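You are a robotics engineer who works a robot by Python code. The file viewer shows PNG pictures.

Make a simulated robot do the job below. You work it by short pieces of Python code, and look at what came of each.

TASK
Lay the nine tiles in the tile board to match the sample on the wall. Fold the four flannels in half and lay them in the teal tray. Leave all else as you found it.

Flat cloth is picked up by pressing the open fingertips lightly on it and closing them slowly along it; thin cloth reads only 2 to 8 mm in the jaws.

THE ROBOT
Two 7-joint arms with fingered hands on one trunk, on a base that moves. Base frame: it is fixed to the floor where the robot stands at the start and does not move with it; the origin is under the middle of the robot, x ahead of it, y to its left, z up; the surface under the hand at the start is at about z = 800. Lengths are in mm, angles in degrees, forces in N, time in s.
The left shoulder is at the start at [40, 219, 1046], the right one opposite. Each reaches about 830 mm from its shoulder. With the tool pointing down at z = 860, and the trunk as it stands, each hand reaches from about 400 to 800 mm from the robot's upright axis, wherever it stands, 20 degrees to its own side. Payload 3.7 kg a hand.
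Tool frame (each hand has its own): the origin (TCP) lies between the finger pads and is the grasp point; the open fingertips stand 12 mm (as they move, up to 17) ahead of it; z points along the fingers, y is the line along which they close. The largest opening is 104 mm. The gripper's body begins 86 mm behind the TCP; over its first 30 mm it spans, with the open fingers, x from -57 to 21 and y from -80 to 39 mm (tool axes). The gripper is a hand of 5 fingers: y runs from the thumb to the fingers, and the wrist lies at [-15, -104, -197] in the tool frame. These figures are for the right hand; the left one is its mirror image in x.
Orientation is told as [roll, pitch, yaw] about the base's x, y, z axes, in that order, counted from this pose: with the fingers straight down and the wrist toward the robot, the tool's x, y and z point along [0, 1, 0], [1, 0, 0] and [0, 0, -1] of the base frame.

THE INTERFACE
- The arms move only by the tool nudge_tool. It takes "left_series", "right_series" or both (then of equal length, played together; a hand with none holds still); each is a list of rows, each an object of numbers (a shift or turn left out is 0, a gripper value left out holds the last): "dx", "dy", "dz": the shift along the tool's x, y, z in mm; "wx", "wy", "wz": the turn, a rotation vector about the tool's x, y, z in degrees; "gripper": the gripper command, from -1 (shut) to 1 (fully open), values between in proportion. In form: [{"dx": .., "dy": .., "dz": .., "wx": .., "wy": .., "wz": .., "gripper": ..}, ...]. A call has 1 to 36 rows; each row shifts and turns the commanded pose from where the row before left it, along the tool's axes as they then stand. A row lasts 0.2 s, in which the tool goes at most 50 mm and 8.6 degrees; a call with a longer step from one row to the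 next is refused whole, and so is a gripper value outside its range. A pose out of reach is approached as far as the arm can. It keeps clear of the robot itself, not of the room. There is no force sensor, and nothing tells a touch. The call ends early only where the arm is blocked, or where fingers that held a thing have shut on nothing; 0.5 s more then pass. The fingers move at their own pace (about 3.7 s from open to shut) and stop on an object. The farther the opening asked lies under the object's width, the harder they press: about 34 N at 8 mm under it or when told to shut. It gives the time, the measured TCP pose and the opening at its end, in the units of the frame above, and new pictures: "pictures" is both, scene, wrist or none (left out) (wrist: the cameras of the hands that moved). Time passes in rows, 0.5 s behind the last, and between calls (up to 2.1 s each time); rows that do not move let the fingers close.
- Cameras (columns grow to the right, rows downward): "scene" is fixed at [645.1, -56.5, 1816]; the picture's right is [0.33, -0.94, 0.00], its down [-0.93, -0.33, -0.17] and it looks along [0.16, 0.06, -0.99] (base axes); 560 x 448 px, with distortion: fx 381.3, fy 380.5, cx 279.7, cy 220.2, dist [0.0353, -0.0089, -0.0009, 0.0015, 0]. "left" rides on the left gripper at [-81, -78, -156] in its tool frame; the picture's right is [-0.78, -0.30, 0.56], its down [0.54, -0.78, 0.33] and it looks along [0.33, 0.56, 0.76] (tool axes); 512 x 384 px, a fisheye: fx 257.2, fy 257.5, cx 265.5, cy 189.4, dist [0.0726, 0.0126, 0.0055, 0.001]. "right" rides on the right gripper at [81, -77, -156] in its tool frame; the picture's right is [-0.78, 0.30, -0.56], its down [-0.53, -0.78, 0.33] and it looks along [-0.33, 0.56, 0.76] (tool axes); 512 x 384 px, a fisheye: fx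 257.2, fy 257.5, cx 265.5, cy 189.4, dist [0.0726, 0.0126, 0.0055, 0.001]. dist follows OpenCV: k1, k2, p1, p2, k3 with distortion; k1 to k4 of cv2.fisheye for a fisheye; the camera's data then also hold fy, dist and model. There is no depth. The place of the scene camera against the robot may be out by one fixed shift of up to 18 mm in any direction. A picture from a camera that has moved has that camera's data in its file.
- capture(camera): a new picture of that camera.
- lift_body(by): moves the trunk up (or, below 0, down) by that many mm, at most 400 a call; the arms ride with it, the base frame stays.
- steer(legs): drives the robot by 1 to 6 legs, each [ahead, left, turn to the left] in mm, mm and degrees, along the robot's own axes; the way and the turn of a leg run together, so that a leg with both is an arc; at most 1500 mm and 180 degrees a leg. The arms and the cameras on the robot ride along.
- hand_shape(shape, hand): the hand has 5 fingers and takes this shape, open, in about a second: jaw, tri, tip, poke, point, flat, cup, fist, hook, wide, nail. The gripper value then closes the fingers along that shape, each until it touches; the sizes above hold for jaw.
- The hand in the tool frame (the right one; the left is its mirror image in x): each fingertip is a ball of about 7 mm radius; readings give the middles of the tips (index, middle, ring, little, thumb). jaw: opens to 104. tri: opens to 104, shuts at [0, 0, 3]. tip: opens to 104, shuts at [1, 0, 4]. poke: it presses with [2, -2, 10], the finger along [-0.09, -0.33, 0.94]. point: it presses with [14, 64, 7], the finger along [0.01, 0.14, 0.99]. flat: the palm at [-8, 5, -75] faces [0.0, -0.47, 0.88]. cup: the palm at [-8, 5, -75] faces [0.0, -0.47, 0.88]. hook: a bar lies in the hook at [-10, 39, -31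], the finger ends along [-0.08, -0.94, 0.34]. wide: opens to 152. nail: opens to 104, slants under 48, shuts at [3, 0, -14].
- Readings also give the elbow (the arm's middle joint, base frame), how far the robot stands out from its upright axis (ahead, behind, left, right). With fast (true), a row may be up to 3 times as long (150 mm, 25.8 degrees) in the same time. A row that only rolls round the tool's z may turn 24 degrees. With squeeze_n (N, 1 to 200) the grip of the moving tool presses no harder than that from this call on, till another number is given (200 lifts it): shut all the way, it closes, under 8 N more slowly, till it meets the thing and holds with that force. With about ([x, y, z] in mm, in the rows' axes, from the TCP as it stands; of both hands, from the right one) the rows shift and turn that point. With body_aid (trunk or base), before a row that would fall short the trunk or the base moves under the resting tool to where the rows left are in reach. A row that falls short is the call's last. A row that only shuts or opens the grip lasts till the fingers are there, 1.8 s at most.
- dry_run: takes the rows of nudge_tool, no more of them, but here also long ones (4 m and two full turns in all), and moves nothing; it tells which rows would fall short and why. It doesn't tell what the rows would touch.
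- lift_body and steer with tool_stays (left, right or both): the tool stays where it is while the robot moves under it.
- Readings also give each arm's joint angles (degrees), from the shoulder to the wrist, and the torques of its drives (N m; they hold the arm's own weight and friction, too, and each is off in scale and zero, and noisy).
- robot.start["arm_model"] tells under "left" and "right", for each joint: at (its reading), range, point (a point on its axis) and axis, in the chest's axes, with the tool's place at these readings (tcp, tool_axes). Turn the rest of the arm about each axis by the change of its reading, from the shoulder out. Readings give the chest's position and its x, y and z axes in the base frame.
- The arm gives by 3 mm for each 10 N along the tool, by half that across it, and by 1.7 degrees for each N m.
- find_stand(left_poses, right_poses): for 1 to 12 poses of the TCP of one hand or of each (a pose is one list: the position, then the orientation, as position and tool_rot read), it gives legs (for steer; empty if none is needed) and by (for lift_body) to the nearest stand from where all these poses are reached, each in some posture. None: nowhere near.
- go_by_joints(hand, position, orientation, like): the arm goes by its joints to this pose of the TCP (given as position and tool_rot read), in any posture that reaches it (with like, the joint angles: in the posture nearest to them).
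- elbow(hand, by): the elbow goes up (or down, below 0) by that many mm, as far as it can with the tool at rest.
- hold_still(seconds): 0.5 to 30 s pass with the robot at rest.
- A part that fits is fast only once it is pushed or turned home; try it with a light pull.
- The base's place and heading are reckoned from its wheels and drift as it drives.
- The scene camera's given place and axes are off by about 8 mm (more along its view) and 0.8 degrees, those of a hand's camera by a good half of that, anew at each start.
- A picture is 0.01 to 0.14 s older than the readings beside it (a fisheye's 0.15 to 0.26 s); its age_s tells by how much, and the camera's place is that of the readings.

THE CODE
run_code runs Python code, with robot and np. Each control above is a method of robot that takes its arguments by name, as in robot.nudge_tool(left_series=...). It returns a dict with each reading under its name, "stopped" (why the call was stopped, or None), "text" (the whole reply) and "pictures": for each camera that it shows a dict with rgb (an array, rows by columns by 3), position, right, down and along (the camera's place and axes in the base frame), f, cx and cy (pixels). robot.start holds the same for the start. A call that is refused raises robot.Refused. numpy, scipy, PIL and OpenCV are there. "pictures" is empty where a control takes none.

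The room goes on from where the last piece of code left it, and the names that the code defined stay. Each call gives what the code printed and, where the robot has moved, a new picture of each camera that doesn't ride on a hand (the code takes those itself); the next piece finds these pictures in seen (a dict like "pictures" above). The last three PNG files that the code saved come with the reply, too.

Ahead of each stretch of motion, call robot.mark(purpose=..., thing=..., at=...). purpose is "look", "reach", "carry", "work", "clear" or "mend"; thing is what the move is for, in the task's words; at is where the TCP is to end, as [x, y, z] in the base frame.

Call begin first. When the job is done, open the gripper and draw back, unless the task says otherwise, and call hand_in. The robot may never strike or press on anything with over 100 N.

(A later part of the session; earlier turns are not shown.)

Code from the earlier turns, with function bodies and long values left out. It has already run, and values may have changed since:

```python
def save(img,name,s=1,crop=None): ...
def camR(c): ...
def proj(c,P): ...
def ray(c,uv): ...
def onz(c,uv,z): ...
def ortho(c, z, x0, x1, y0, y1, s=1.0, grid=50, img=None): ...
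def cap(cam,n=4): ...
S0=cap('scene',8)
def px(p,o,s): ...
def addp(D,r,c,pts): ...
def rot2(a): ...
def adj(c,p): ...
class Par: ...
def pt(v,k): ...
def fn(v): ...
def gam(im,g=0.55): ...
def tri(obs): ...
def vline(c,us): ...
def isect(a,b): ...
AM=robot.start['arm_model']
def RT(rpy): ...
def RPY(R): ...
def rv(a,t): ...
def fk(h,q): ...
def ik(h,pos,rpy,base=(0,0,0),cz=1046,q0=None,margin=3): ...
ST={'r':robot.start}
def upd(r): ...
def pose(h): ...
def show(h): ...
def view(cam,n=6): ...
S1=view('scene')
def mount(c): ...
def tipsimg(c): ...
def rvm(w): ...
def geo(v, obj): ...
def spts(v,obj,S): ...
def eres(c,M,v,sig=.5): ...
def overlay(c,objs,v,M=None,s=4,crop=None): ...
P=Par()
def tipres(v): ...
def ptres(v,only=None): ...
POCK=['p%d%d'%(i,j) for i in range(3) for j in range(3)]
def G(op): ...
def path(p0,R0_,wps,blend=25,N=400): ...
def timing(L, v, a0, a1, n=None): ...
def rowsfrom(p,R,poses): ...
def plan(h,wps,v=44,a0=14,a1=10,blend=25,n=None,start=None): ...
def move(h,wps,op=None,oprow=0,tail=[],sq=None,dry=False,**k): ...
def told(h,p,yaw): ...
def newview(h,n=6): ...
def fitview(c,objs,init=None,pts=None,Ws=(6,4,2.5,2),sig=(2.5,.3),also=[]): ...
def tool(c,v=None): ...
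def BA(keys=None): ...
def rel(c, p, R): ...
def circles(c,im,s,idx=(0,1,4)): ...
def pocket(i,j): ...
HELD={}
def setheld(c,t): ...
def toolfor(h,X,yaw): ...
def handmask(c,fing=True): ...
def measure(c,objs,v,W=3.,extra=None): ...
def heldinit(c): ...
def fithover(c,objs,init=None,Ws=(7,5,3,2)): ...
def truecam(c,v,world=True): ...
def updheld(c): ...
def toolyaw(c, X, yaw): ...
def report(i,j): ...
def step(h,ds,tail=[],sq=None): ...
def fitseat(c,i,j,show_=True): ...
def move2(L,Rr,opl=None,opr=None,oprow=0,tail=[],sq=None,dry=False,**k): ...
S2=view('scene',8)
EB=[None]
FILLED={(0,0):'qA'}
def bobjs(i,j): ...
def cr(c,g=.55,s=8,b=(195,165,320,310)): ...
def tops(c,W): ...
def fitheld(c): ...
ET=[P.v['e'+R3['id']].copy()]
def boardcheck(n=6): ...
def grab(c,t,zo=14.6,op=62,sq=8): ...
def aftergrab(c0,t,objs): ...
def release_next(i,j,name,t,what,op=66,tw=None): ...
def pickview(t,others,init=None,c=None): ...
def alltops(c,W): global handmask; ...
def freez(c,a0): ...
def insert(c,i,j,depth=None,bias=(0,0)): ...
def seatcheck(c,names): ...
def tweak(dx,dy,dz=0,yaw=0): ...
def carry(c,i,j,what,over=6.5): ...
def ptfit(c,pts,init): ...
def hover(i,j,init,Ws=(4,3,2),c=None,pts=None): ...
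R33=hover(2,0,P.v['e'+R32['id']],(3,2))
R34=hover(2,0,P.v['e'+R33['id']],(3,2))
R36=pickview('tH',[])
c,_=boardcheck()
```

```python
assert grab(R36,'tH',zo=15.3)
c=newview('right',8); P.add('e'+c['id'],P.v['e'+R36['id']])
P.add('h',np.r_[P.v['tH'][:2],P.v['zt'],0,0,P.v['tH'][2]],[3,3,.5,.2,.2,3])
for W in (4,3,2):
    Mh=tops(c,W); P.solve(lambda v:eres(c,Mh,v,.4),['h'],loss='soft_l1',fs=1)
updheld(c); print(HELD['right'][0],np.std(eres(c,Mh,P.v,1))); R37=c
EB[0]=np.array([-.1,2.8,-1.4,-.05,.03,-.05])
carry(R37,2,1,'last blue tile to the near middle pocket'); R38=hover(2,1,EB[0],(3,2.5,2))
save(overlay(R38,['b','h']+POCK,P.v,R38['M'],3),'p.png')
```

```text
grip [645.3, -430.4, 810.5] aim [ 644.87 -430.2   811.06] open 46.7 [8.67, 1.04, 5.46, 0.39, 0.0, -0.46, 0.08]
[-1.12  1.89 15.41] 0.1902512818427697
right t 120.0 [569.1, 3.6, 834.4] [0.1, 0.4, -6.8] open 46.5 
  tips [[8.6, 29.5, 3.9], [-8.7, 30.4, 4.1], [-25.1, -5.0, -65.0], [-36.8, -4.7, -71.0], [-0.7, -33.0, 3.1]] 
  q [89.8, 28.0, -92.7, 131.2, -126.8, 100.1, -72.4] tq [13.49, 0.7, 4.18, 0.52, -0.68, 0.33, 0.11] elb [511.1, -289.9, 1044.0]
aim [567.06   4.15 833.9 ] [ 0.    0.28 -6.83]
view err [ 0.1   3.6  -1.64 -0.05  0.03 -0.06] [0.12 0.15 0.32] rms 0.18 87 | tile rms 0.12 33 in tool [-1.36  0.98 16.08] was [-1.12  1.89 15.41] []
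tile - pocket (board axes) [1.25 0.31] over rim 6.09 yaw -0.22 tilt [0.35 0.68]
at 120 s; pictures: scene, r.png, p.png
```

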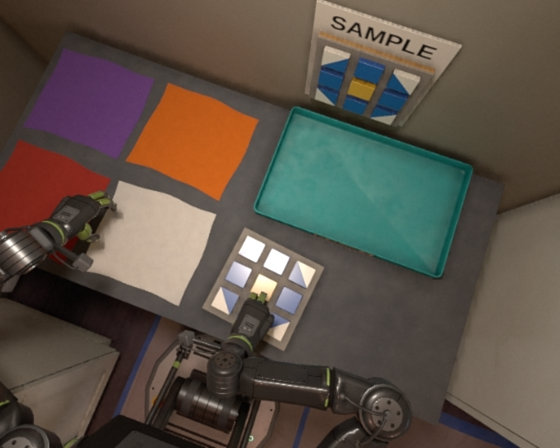

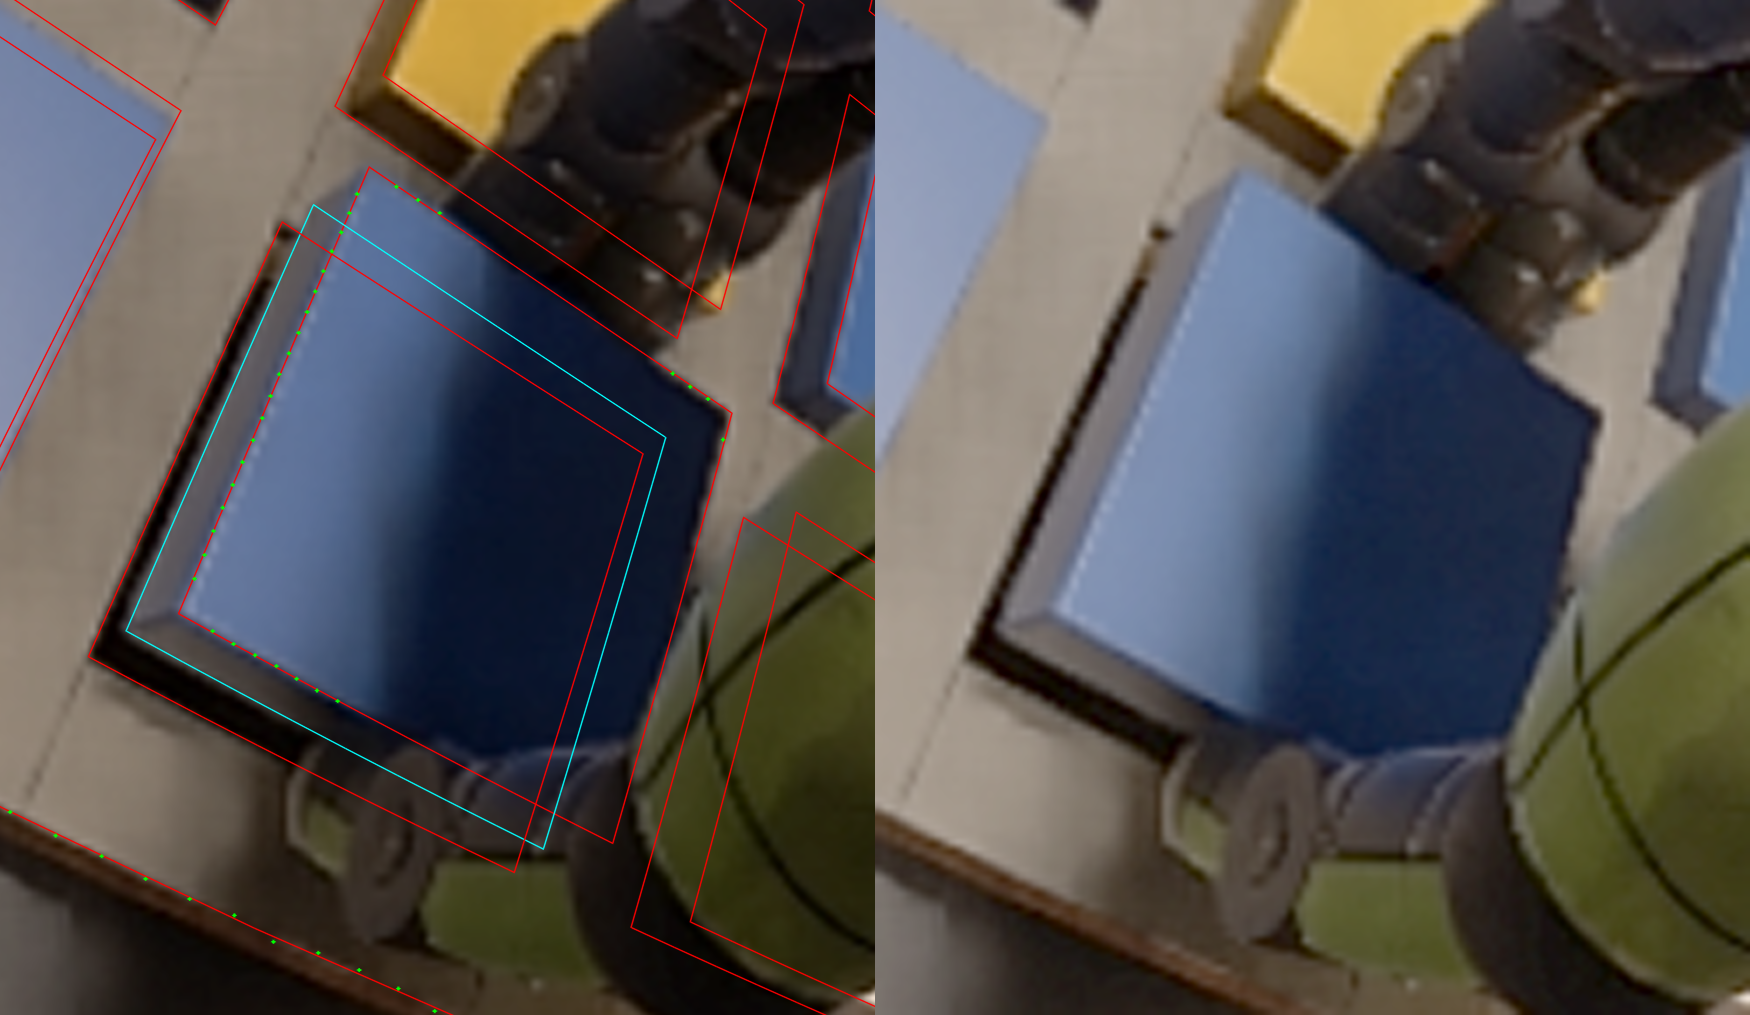

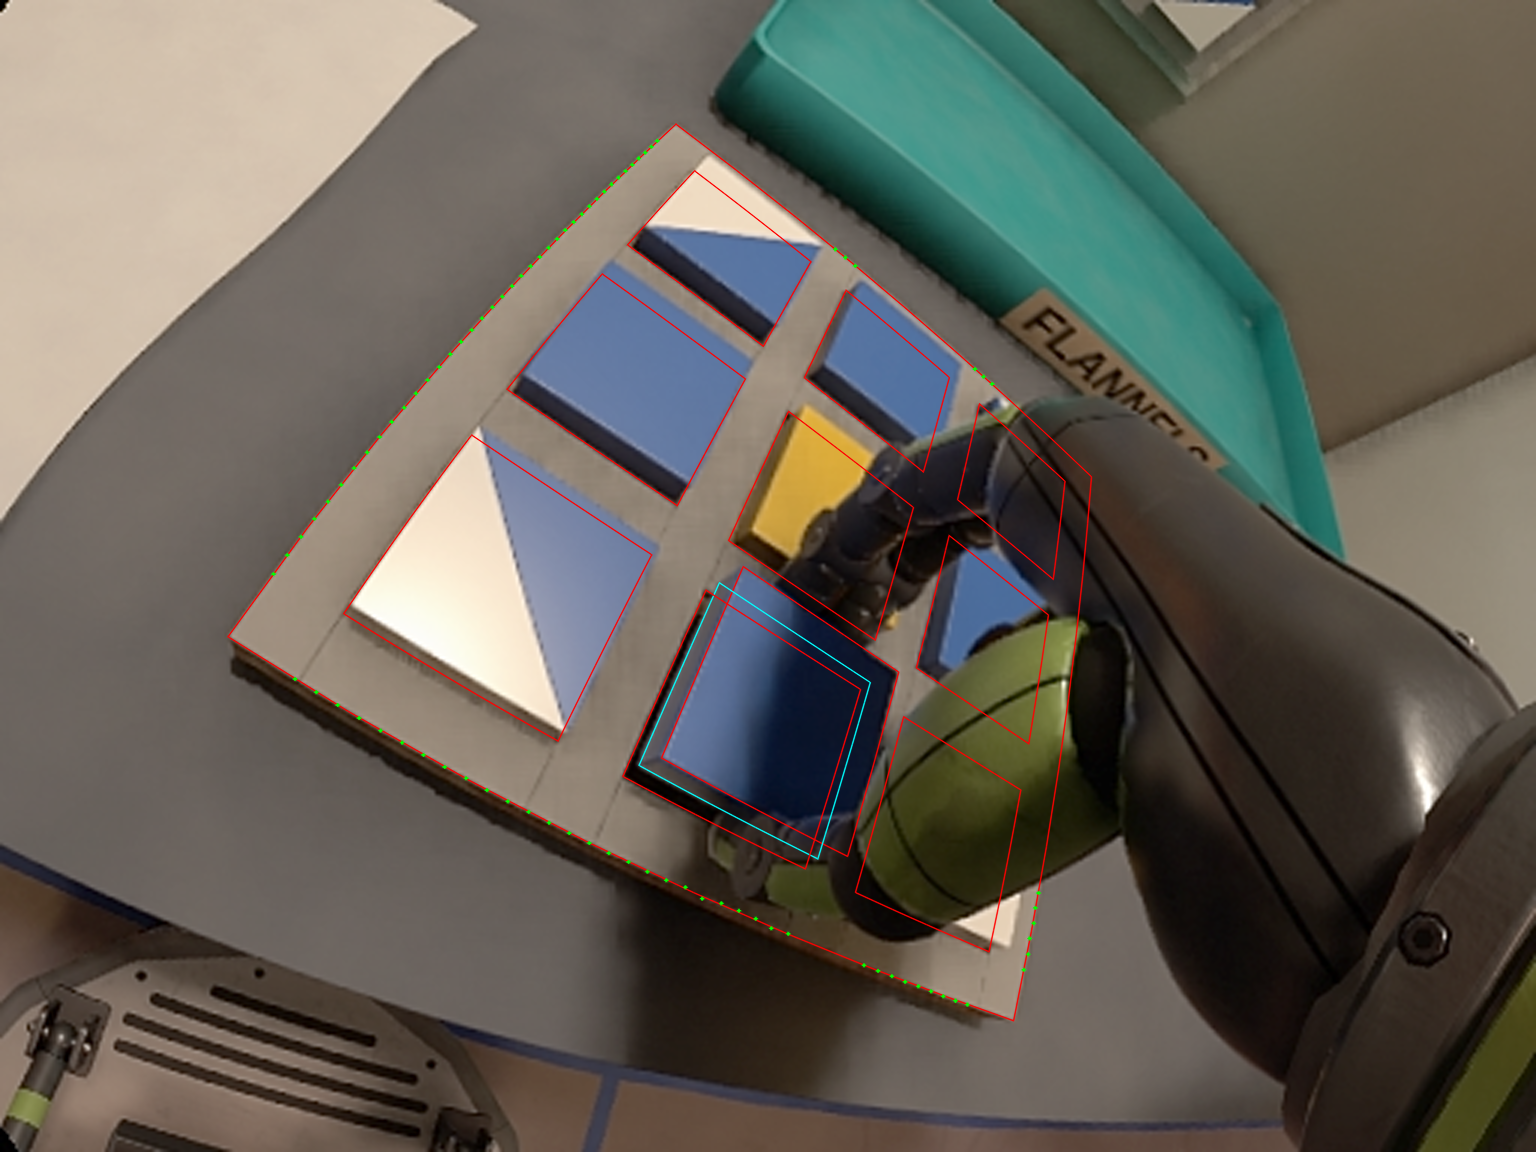

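```python
R39=insert(R38,2,1,depth=1.7,bias=np.array([-.1,.5]))
```

```text
[568.2, 5.0, 826.3] [13.47, 0.32, 4.17, 0.42, -0.7, 0.42, 0.13] aim [567.8    4.05 826.61] depth 1.7
view err [-0.31  1.41 -1.45 -0.05  0.04 -0.07] [0.12 0.14 0.31] rms 0.17 86 | tile rms 0.1 34 in tool [-1.34  1.16 16.16] was [-1.36  0.98 16.08] []
tile - pocket (board axes) [ 0.23 -0.62] over rim -1.9 yaw -0.17 tilt [0.42 0.75]
at 121 s; pictures: scene, r.png
```

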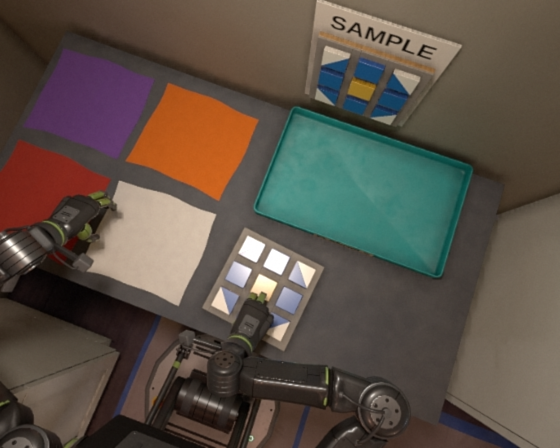

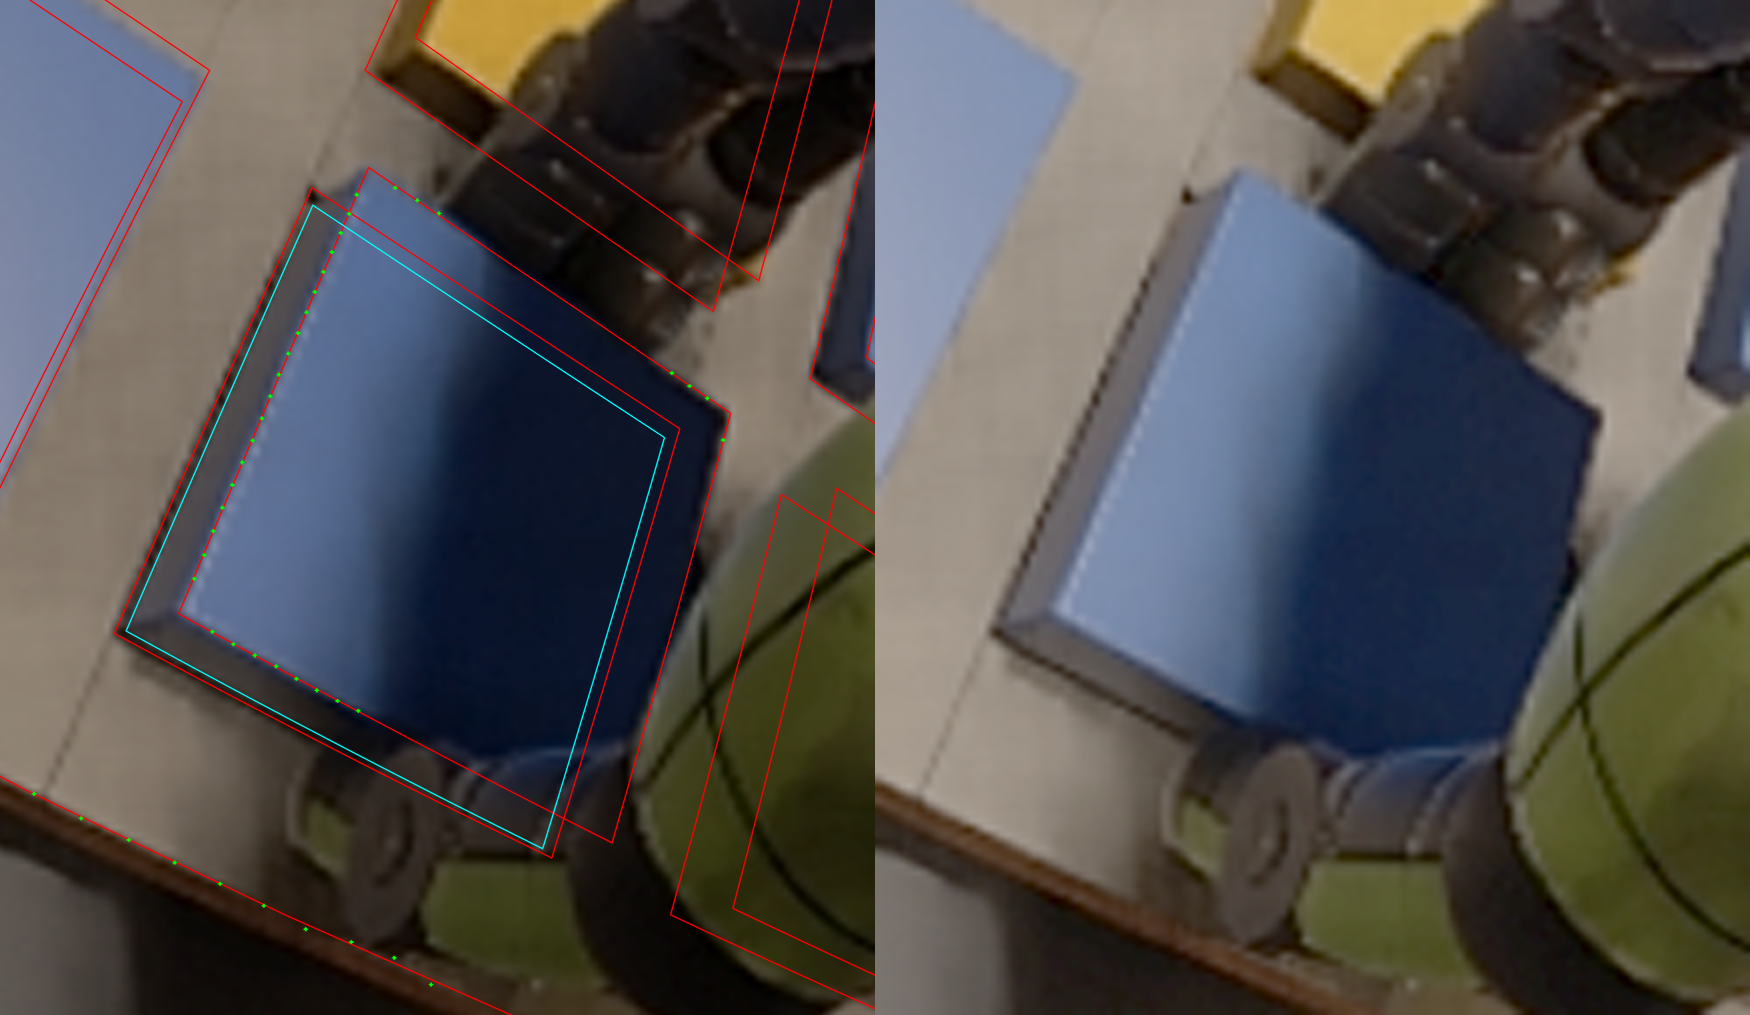

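```python
release_next(2,1,'qH',None,None,tw=[0,.3,-.2])
p,R=pose('right'); robot.mark(purpose='clear',thing='last blue tile',at=[575,10,915])
move('right',[(p+[0,0,40],R),([575,10,915],[0,0,-4])],op=50,oprow=4,a0=8,a1=10,tail=[{}]); show('right'); show('left')
R40=newview('right',10); k='e'+R40['id']; P.add(k,P.v['e'+R39['id']],[2.5]*3+[.08]*3,[0,0,0,-.05,.03,-.03])
for W in (3,2,2):
    M=[m for m in measure(R40,['b']+list(FILLED.values()),P.v,W) if m[0]=='b']; P.solve(lambda v:eres(R40,M,v,.6),[k],loss='cauchy',fs=2)
print(P.v[k],np.std(eres(R40,M,P.v,1)))
seatcheck(R40,['qA','qF','qE','qY','qD','qH'])
save(gam(R40['rgb'],.7),'r.png',5,(70,50,390,340))
S3,_=boardcheck(10); save(gam(S3['rgb'],.6),'s.png',6,(0,260,300,448))
```

```text
right t 124.5 [574.7, 10.6, 914.7] [-0.1, -0.1, -4.5] open 49.7 
  tips [[9.0, 32.2, 3.9], [-9.4, 32.2, 3.7], [-25.0, -7.4, -56.4], [-35.5, -7.4, -61.8], [0.2, -33.1, 2.8]] 
  q [101.8, 27.6, -86.7, 128.5, -112.6, 99.7, -77.5] tq [13.39, 0.11, 4.0, -1.21, -0.71, 0.23, 0.06] elb [506.0, -288.0, 1105.9]
left t 124.5 [660.5, 400.5, 912.9] [0.0, -0.1, 0.0] open 59.6 
  tips [[-9.4, 36.9, 3.5], [8.1, 36.8, 3.1], [25.2, -7.6, -54.8], [36.3, -8.1, -61.4], [-0.3, -38.0, 2.7]] 
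  q [64.0, 71.2, -46.1, 114.3, 67.1, -81.5, 37.5] tq [9.15, 4.05, 5.84, -0.27, -0.42, 0.55, -0.01] elb [332.0, 575.1, 1007.9]
[-1.54  1.97 -3.18 -0.04  0.05 -0.11] 0.10052965154390452
qA tile - pocket (board axes) [ 0.94 -0.03] over rim -2.95 yaw 0.06 tilt [-0.12 -0.03]
qF tile - pocket (board axes) [0.18 0.21] over rim -2.68 yaw -1.08 tilt [-1.39  0.55]
qE tile - pocket (board axes) [ 0.71 -0.03] over rim -4.29 yaw 1.65 tilt [0.39 0.57]
qY tile - pocket (board axes) [-0.09  0.05] over rim -3.39 yaw 0.71 tilt [-0.18  0.91]
qD tile - pocket (board axes) [0.04 0.  ] over rim -6.1 yaw -0.03 tilt [0.42 0.38]
qH tile - pocket (board axes) [-0.15  0.47] over rim -4.6 yaw -0.17 tilt [0.87 0.91]
board moved by [ 0.05 -0.02 -0.01]
at 125 s; pictures: scene, r.png, s.png
```

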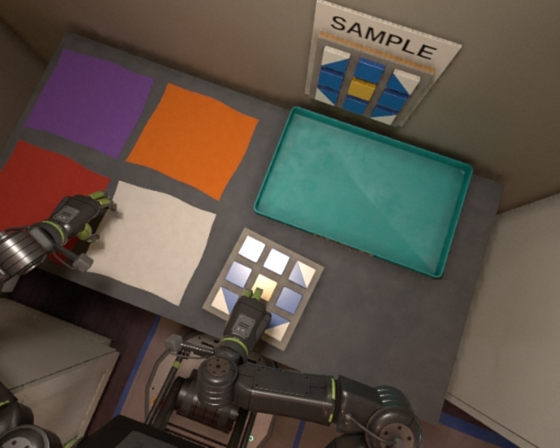

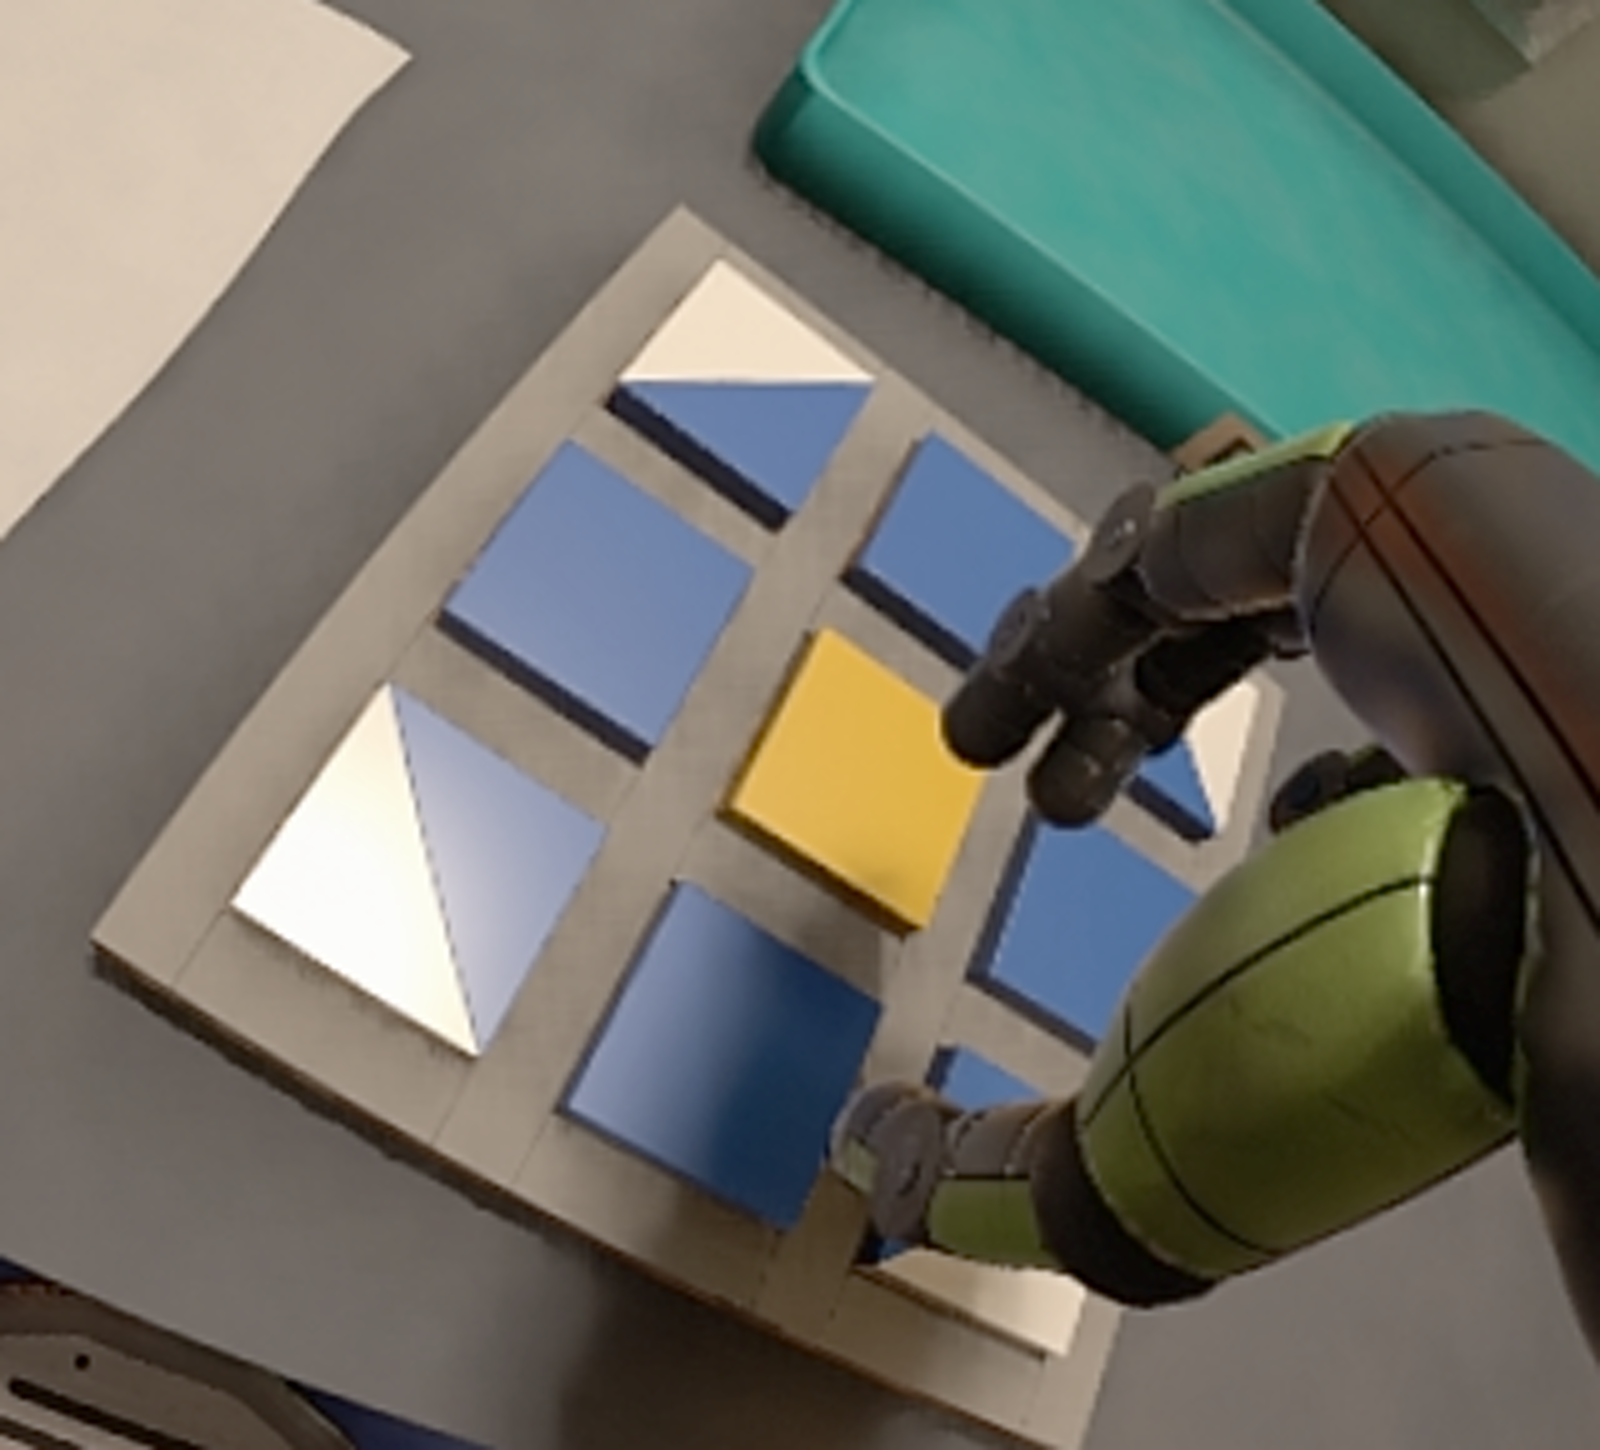

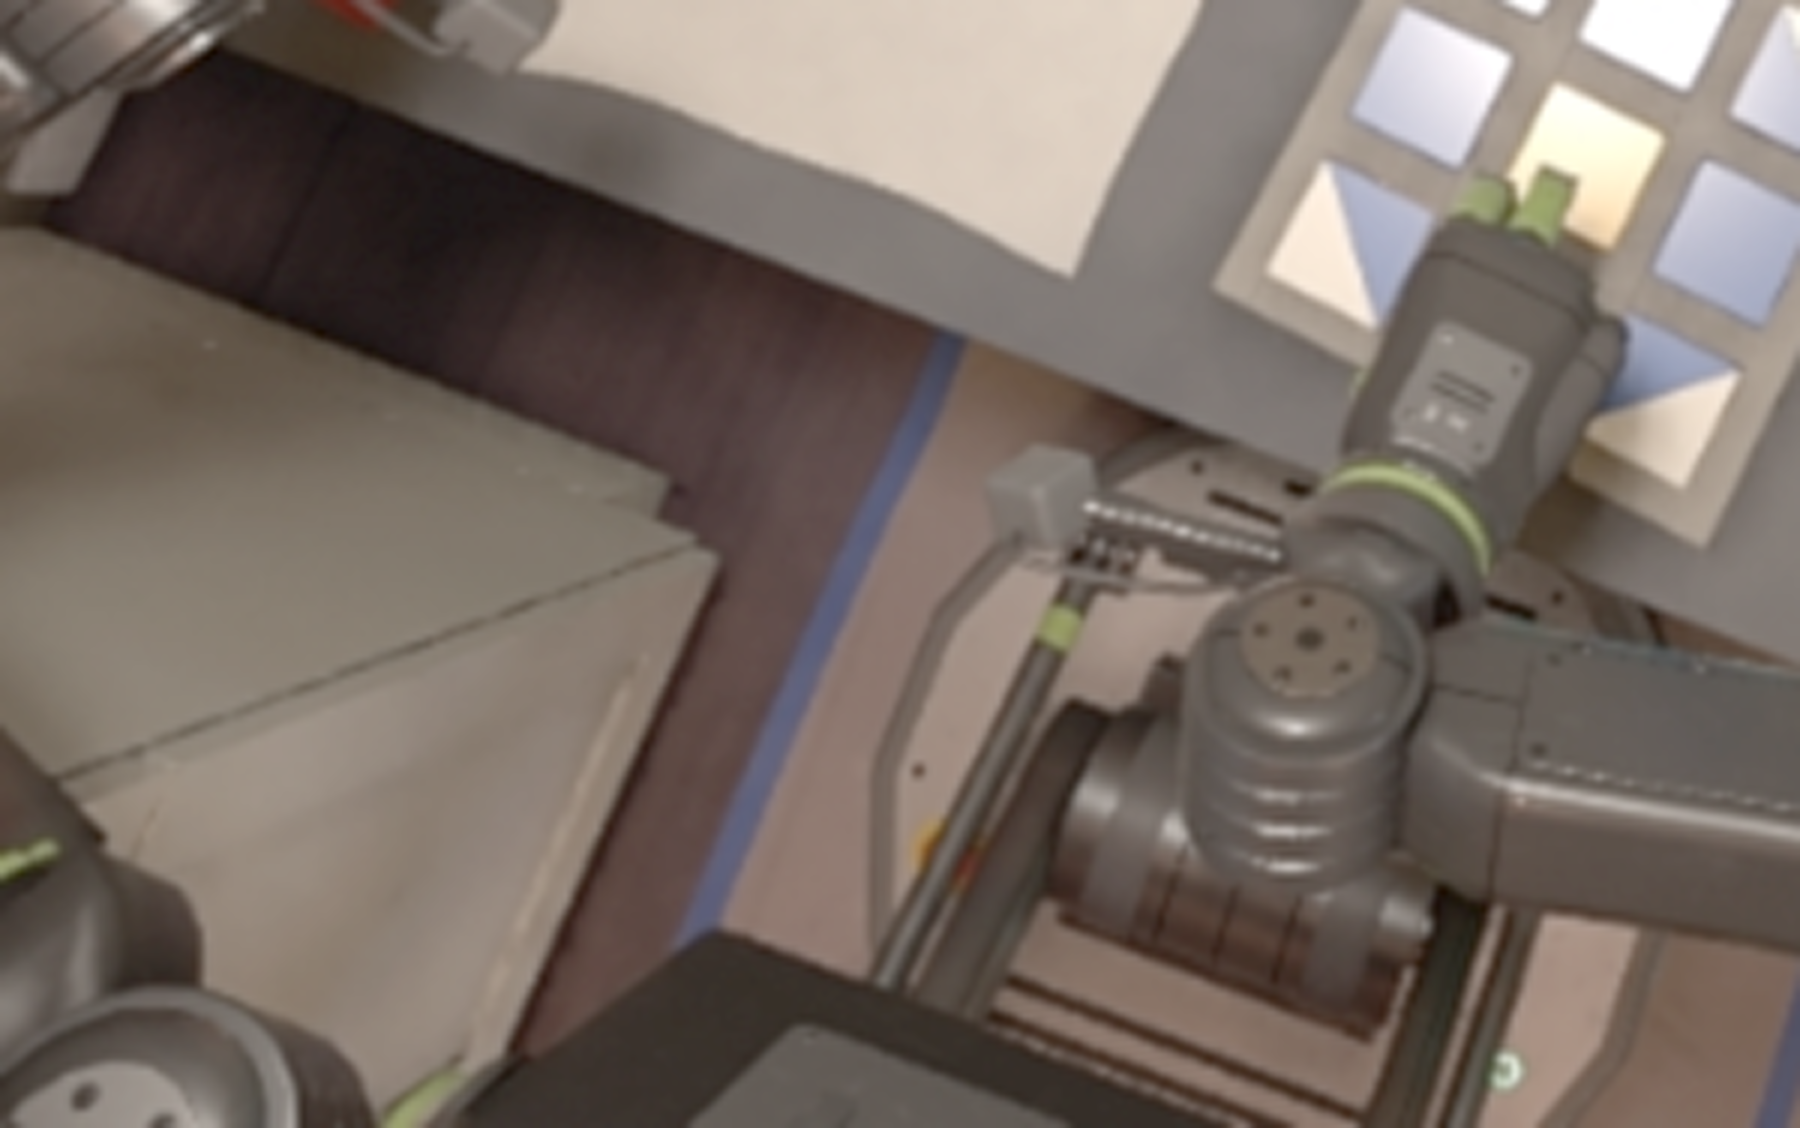

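```python
Sc=truecam(S3,P.v)
print('floor',onz(Sc,[px(u,(0,260),6) for u in [(668,478),(695,538),(720,558),(530,1040),(40,225)]],0))
d=ray(Sc,px((55,778),(0,260),6))[0]; c0=onz(Sc,px((695,538),(0,260),6),0)[0]; t=np.linalg.norm(c0[:2]-Sc['position'][:2])/np.linalg.norm(d[:2]); print('edge seen up to',Sc['position']+t*d)
for z in (200,300): print('base',z,onz(Sc,[px(u,(0,260),6) for u in [(872,770),(1660,960),(1205,437)]],z))
print('chest',[onz(Sc,px((715,930),(0,260),6),z)[0] for z in (1050,1150)])
zt=P.v['zt'][0]
S0c=truecam(S0,P.v); S2c=truecam(S2,P.v); S1c=truecam(S1,P.v)
save(ortho(S0c,zt+1.5,470,1160,60,830,1.9),'s.png')
save(ortho(S0c,zt+38,770,1160,-470,130,1.9),'r.png')
```

```text
floor [[ 184.81  597.36    0.  ]
 [ 152.12  560.56    0.  ]
 [ 145.21  537.17    0.  ]
 [-199.9   528.71    0.  ]
 [ 198.32 1120.4     0.  ]]
edge seen up to [151.2  559.8  680.77]
base 200 [[ 113.39  324.99  200.  ]
 [ 177.35 -198.74  200.  ]
 [ 379.68  198.57  200.  ]]
base 300 [[ 146.94  301.89  300.  ]
 [ 206.9  -189.09  300.  ]
 [ 396.57  183.37  300.  ]]
chest [array([ 341.6 ,  154.96, 1050.  ]), array([ 382.74,  128.34, 1150.  ])]
at 125 s; pictures: s.png, r.png
```

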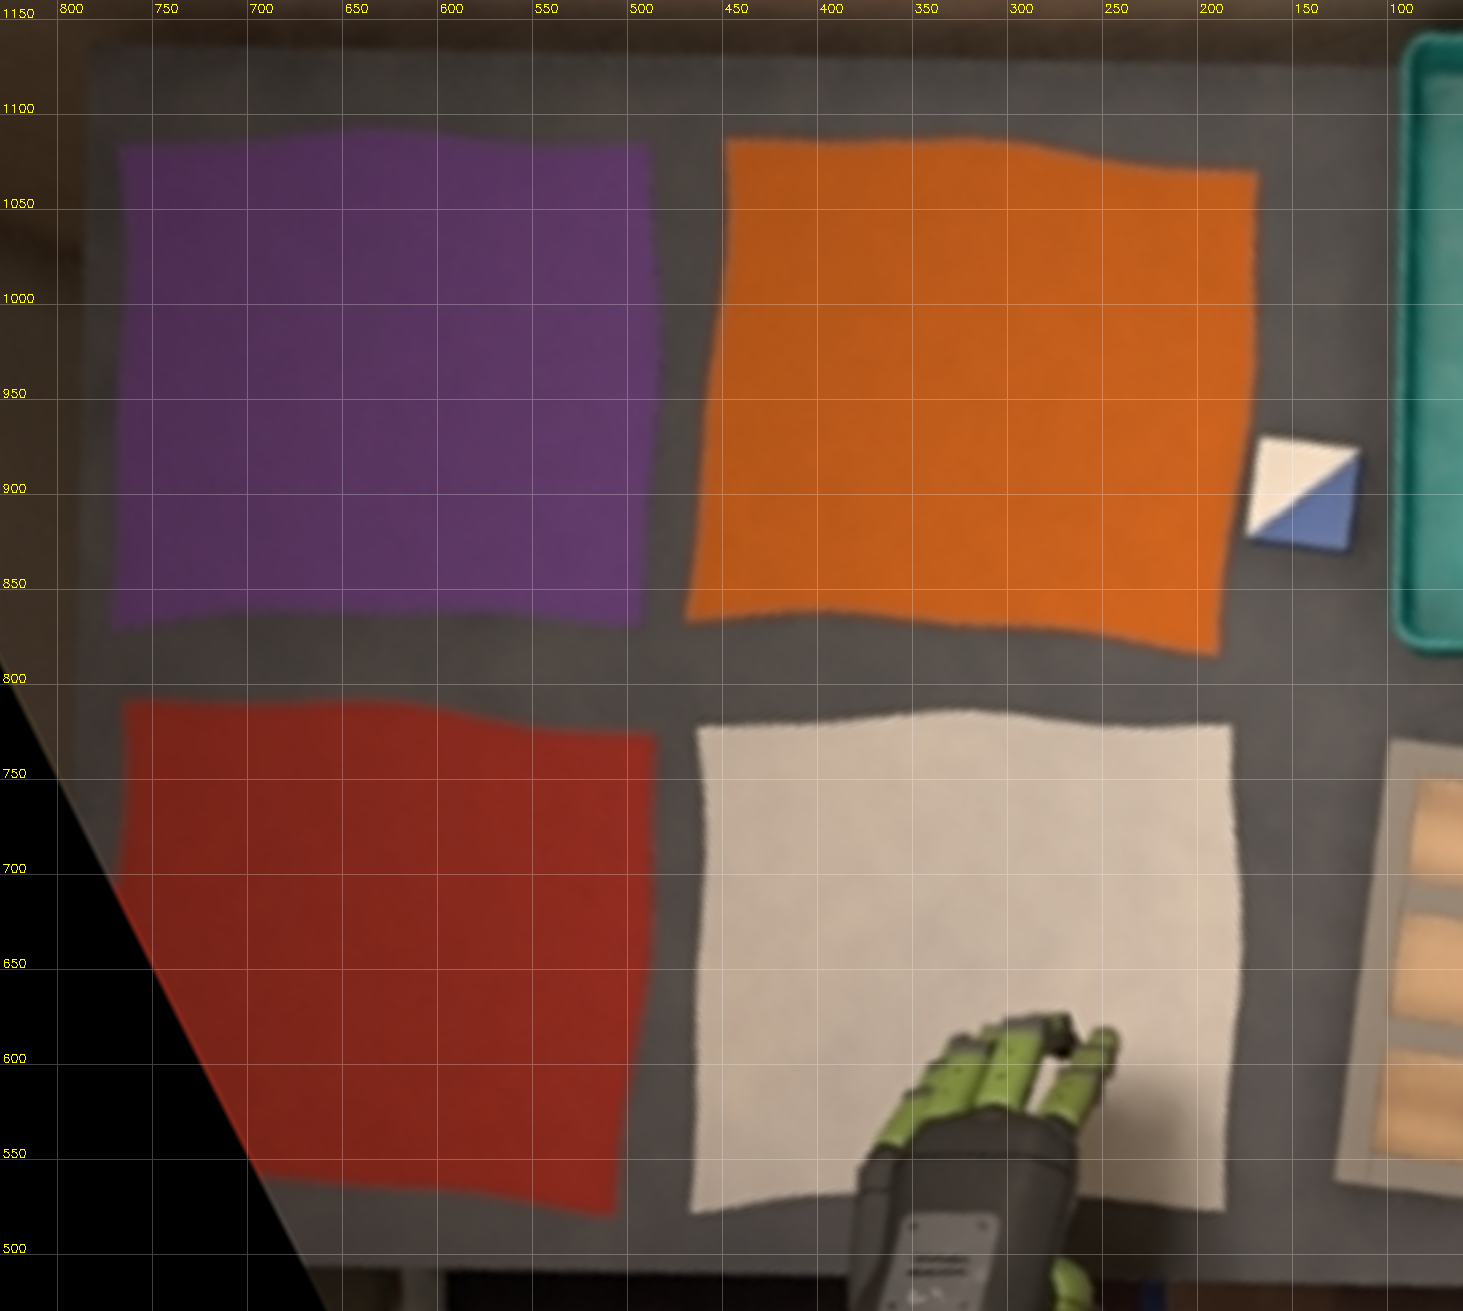

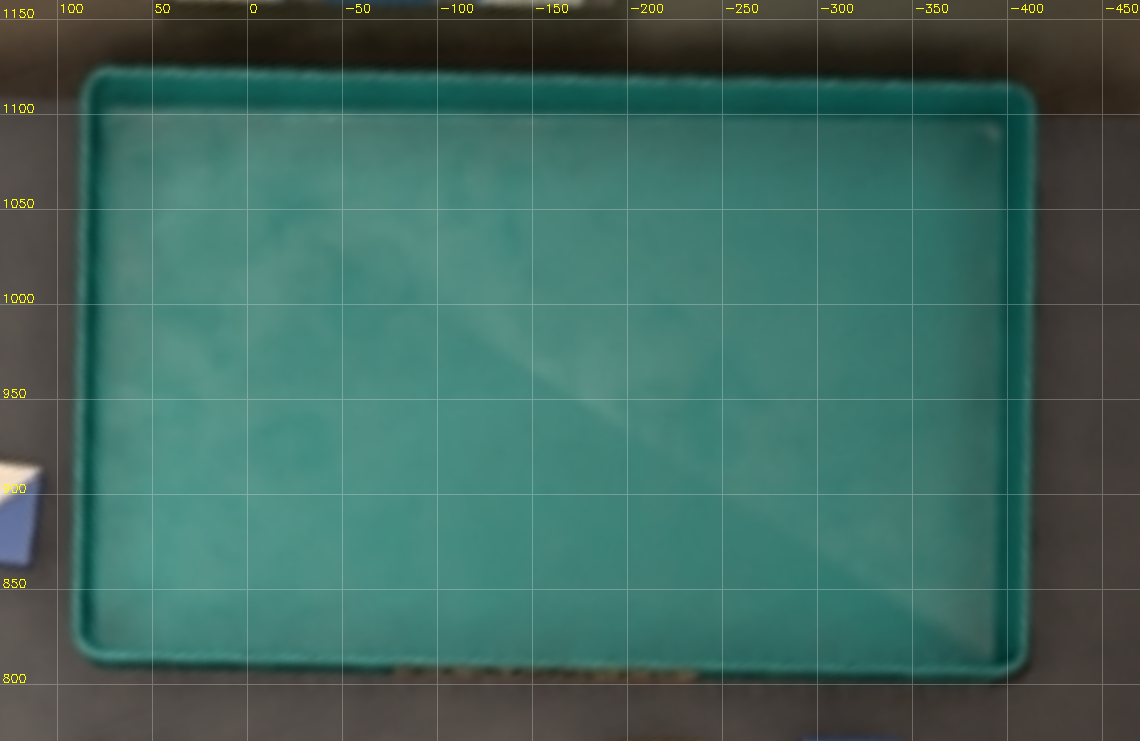

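```python
WALL=np.array([(-600,528),(148,535),(155,560),(186,597),(200,1130)],float)
def segd(p,a,b):
    t=np.clip(np.dot(p-a,b-a)/np.dot(b-a,b-a),0,1); return np.linalg.norm(p-a-t*(b-a))
def walld(p):
    d=min(segd(np.array(p[:2],float),WALL[i],WALL[i+1]) for i in range(4)); return -d if (p[0]<150 and p[1]>535) or (p[0]<186 and p[1]>597) else d
def armclear(base,el):
    sh=np.array(base[:2])+rot2(base[2])@[42,219]; return min(walld(sh+(el[:2]-sh)*t) for t in np.linspace(0,1,12))
_,_,pts,_=fk('left',AM['left']['at']); print(np.linalg.norm(np.diff(pts,axis=0),axis=1))
qL=ST['r']['left_joint angles']; qR=AM['right']['at']
FL={'white':((651,212),(651,438),0),'orange':((945,203),(958,432),-3.3),'red':((650,519),(663,745),-3.3),'purple':((958,513),(959,741),-.3)}
def test(name,base,cz=1046,z=812,verbose=True):
    r,l,yaw=FL[name]; a=ik('left',[*l,z],[0,0,yaw],base,cz,qL,5); b=ik('right',[*r,z],[0,0,yaw],base,cz,qR,5)
    if verbose: print(name,base,cz,'L',round(a[0],1),a[1].round(),'elb',a[2].round(),'clr',round(armclear(base,a[2])),'base',round(walld(base)-270),'| R',round(b[0],1),b[1].round(),b[2].round())
    return a,b
for b in [(200,200,0),(230,210,0),(200,190,10)]: test('white',b)
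for b in [(280,220,0),(330,220,0)]: test('orange',b)
for b in [(360,300,10),(350,280,20),(330,270,20)]: test('purple',b)
for b in [(260,230,25),(300,250,25),(300,250,35),(330,230,35),(330,200,40),(300,180,35)]:
    for cz in (1046,1150): test('red',b,cz)
```

```text
[ 68.5   95.15 222.94  95.81 199.03  55.  ]
white (200, 200, 0) 1046 L 0.0 [ 54.  62. -56. 127.  46. -81.  59.] elb [377. 691. 959.] clr 130 base 69 | R 0.0 [  66.   15.  -73.  112. -147.  104. -101.] [524. -84. 925.]
white (230, 210, 0) 1046 L 0.1 [ 53.  63. -56. 134.  45. -84.  63.] elb [400. 705. 960.] clr 149 base 65 | R 0.1 [  65.   17.  -73.  119. -147.  108.  -97.] [550. -83. 921.]
white (200, 190, 10) 1046 L 0.0 [ 58.  48. -59. 118.  46. -82.  51.] elb [355. 667. 938.] clr 110 base 79 | R 0.1 [  64.   24.  -70.  119. -147.  109.  -96.] [560. -83. 922.]
orange (280, 220, 0) 1046 L 0.0 [ 70.  29. -58.  66.  48. -68.  28.] elb [589. 579. 958.] clr 199 base 72 | R 0.1 [  74.    5.  -66.   58. -144.   76. -128.] [625.  -8. 968.]
orange (330, 220, 0) 1046 L 0.0 [ 66.  37. -58.  83.  47. -73.  36.] elb [613. 615. 947.] clr 244 base 94 | R 0.1 [  71.   11.  -67.   76. -146.   84. -121.] [668. -41. 952.]
purple (360, 300, 10) 1046 L 0.3 [ 68.  41. -53.  62.  62. -64.   3.] elb [560. 755. 964.] clr 192 base 46 | R 0.1 [  77.  -15.  -71.   44. -148.   80. -114.] [709. 240. 987.]
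purple (350, 280, 20) 1046 L 0.1 [ 78.  18. -54.  31.  65. -59. -14.] elb [567. 679. 992.] clr 161 base 55 | R 0.0 [  76.   -3.  -69.   52. -150.   85. -110.] [737. 228. 977.]
purple (330, 270, 20) 1046 L 6.7 [ 84.   8. -51.   8.  68. -54. -28.] elb [ 578.  624. 1027.] clr 152 base 51 | R 0.2 [  78.   -8.  -68.   40. -149.   80. -114.] [707. 240. 989.]
red (260, 230, 25) 1046 L 0.1 [ 61.  53. -52.  85.  74. -65.  -4.] elb [267. 743. 957.] clr 50 base 55 | R 0.1 [  80.   -7.  -86.   82. -135.  109.  -70.] [640. 232. 993.]
red (260, 230, 25) 1150 L 0.1 [ 52.  50. -57.  79.  72. -51.  -8.] elb [ 264.  731. 1027.] clr 51 base 55 | R 0.1 [  60.   -8.  -81.   76. -158.  105.  -77.] [604. 222. 998.]
red (300, 250, 25) 1046 L 0.0 [ 57.  60. -52.  97.  74. -63.   2.] elb [265. 770. 963.] clr 68 base 53 | R 0.1 [  85.   -7.  -92.   91. -126.  109.  -58.] [ 684.  252. 1020.]
red (300, 250, 25) 1150 L 0.0 [ 48.  58. -57.  91.  69. -49.  -0.] elb [ 263.  760. 1036.] clr 67 base 53 | R 0.0 [  64.   -7.  -90.   85. -149.  108.  -65.] [ 657.  239. 1014.]
red (300, 250, 35) 1046 L 0.1 [ 63.  43. -55.  87.  71. -67.  -3.] elb [269. 746. 947.] clr 51 base 53 | R 0.0 [  89.    4.  -96.  100. -119.  110.  -49.] [ 717.  274. 1038.]
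red (300, 250, 35) 1150 L 0.0 [ 55.  41. -60.  81.  68. -54.  -7.] elb [ 264.  733. 1015.] clr 51 base 53 | R 0.1 [  69.    4.  -95.   94. -140.  109.  -54.] [ 700.  262. 1038.]
red (330, 230, 35) 1046 L 0.0 [ 61.  48. -54.  89.  75. -66.  -6.] elb [270. 732. 950.] clr 70 base 85 | R 0.0 [  90.   -3.  -97.   96. -117.  110.  -46.] [ 725.  282. 1045.]
red (330, 230, 35) 1150 L 0.1 [ 53.  47. -59.  83.  72. -53. -10.] elb [ 265.  719. 1020.] clr 68 base 85 | R 0.0 [  71.   -3.  -97.   90. -137.  109.  -50.] [ 711.  271. 1047.]
red (330, 200, 40) 1046 L 0.0 [ 65.  39. -55.  77.  76. -67. -15.] elb [278. 689. 951.] clr 73 base 111 | R 0.0 [  90.   -1.  -97.   92. -116.  110.  -47.] [ 725.  281. 1044.]
red (330, 200, 40) 1150 L 0.1 [ 57.  37. -59.  71.  75. -55. -21.] elb [ 276.  675. 1017.] clr 74 base 111 | R 0.0 [  71.   -1.  -96.   86. -136.  109.  -51.] [ 711.  270. 1046.]
red (300, 180, 35) 1046 L 0.0 [ 66.  42. -53.  71.  77. -67. -18.] elb [280. 676. 956.] clr 73 base 116 | R 0.0 [  84.   -7.  -90.   80. -127.  110.  -60.] [ 678.  248. 1015.]
red (300, 180, 35) 1150 L 0.0 [ 58.  39. -57.  65.  78. -55. -25.] elb [ 280.  662. 1022.] clr 75 base 116 | R 0.0 [  64.   -8.  -85.   74. -150.  107.  -67.] [ 651.  235. 1016.]
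at 125 s; pictures: none, as the robot has not moved
```

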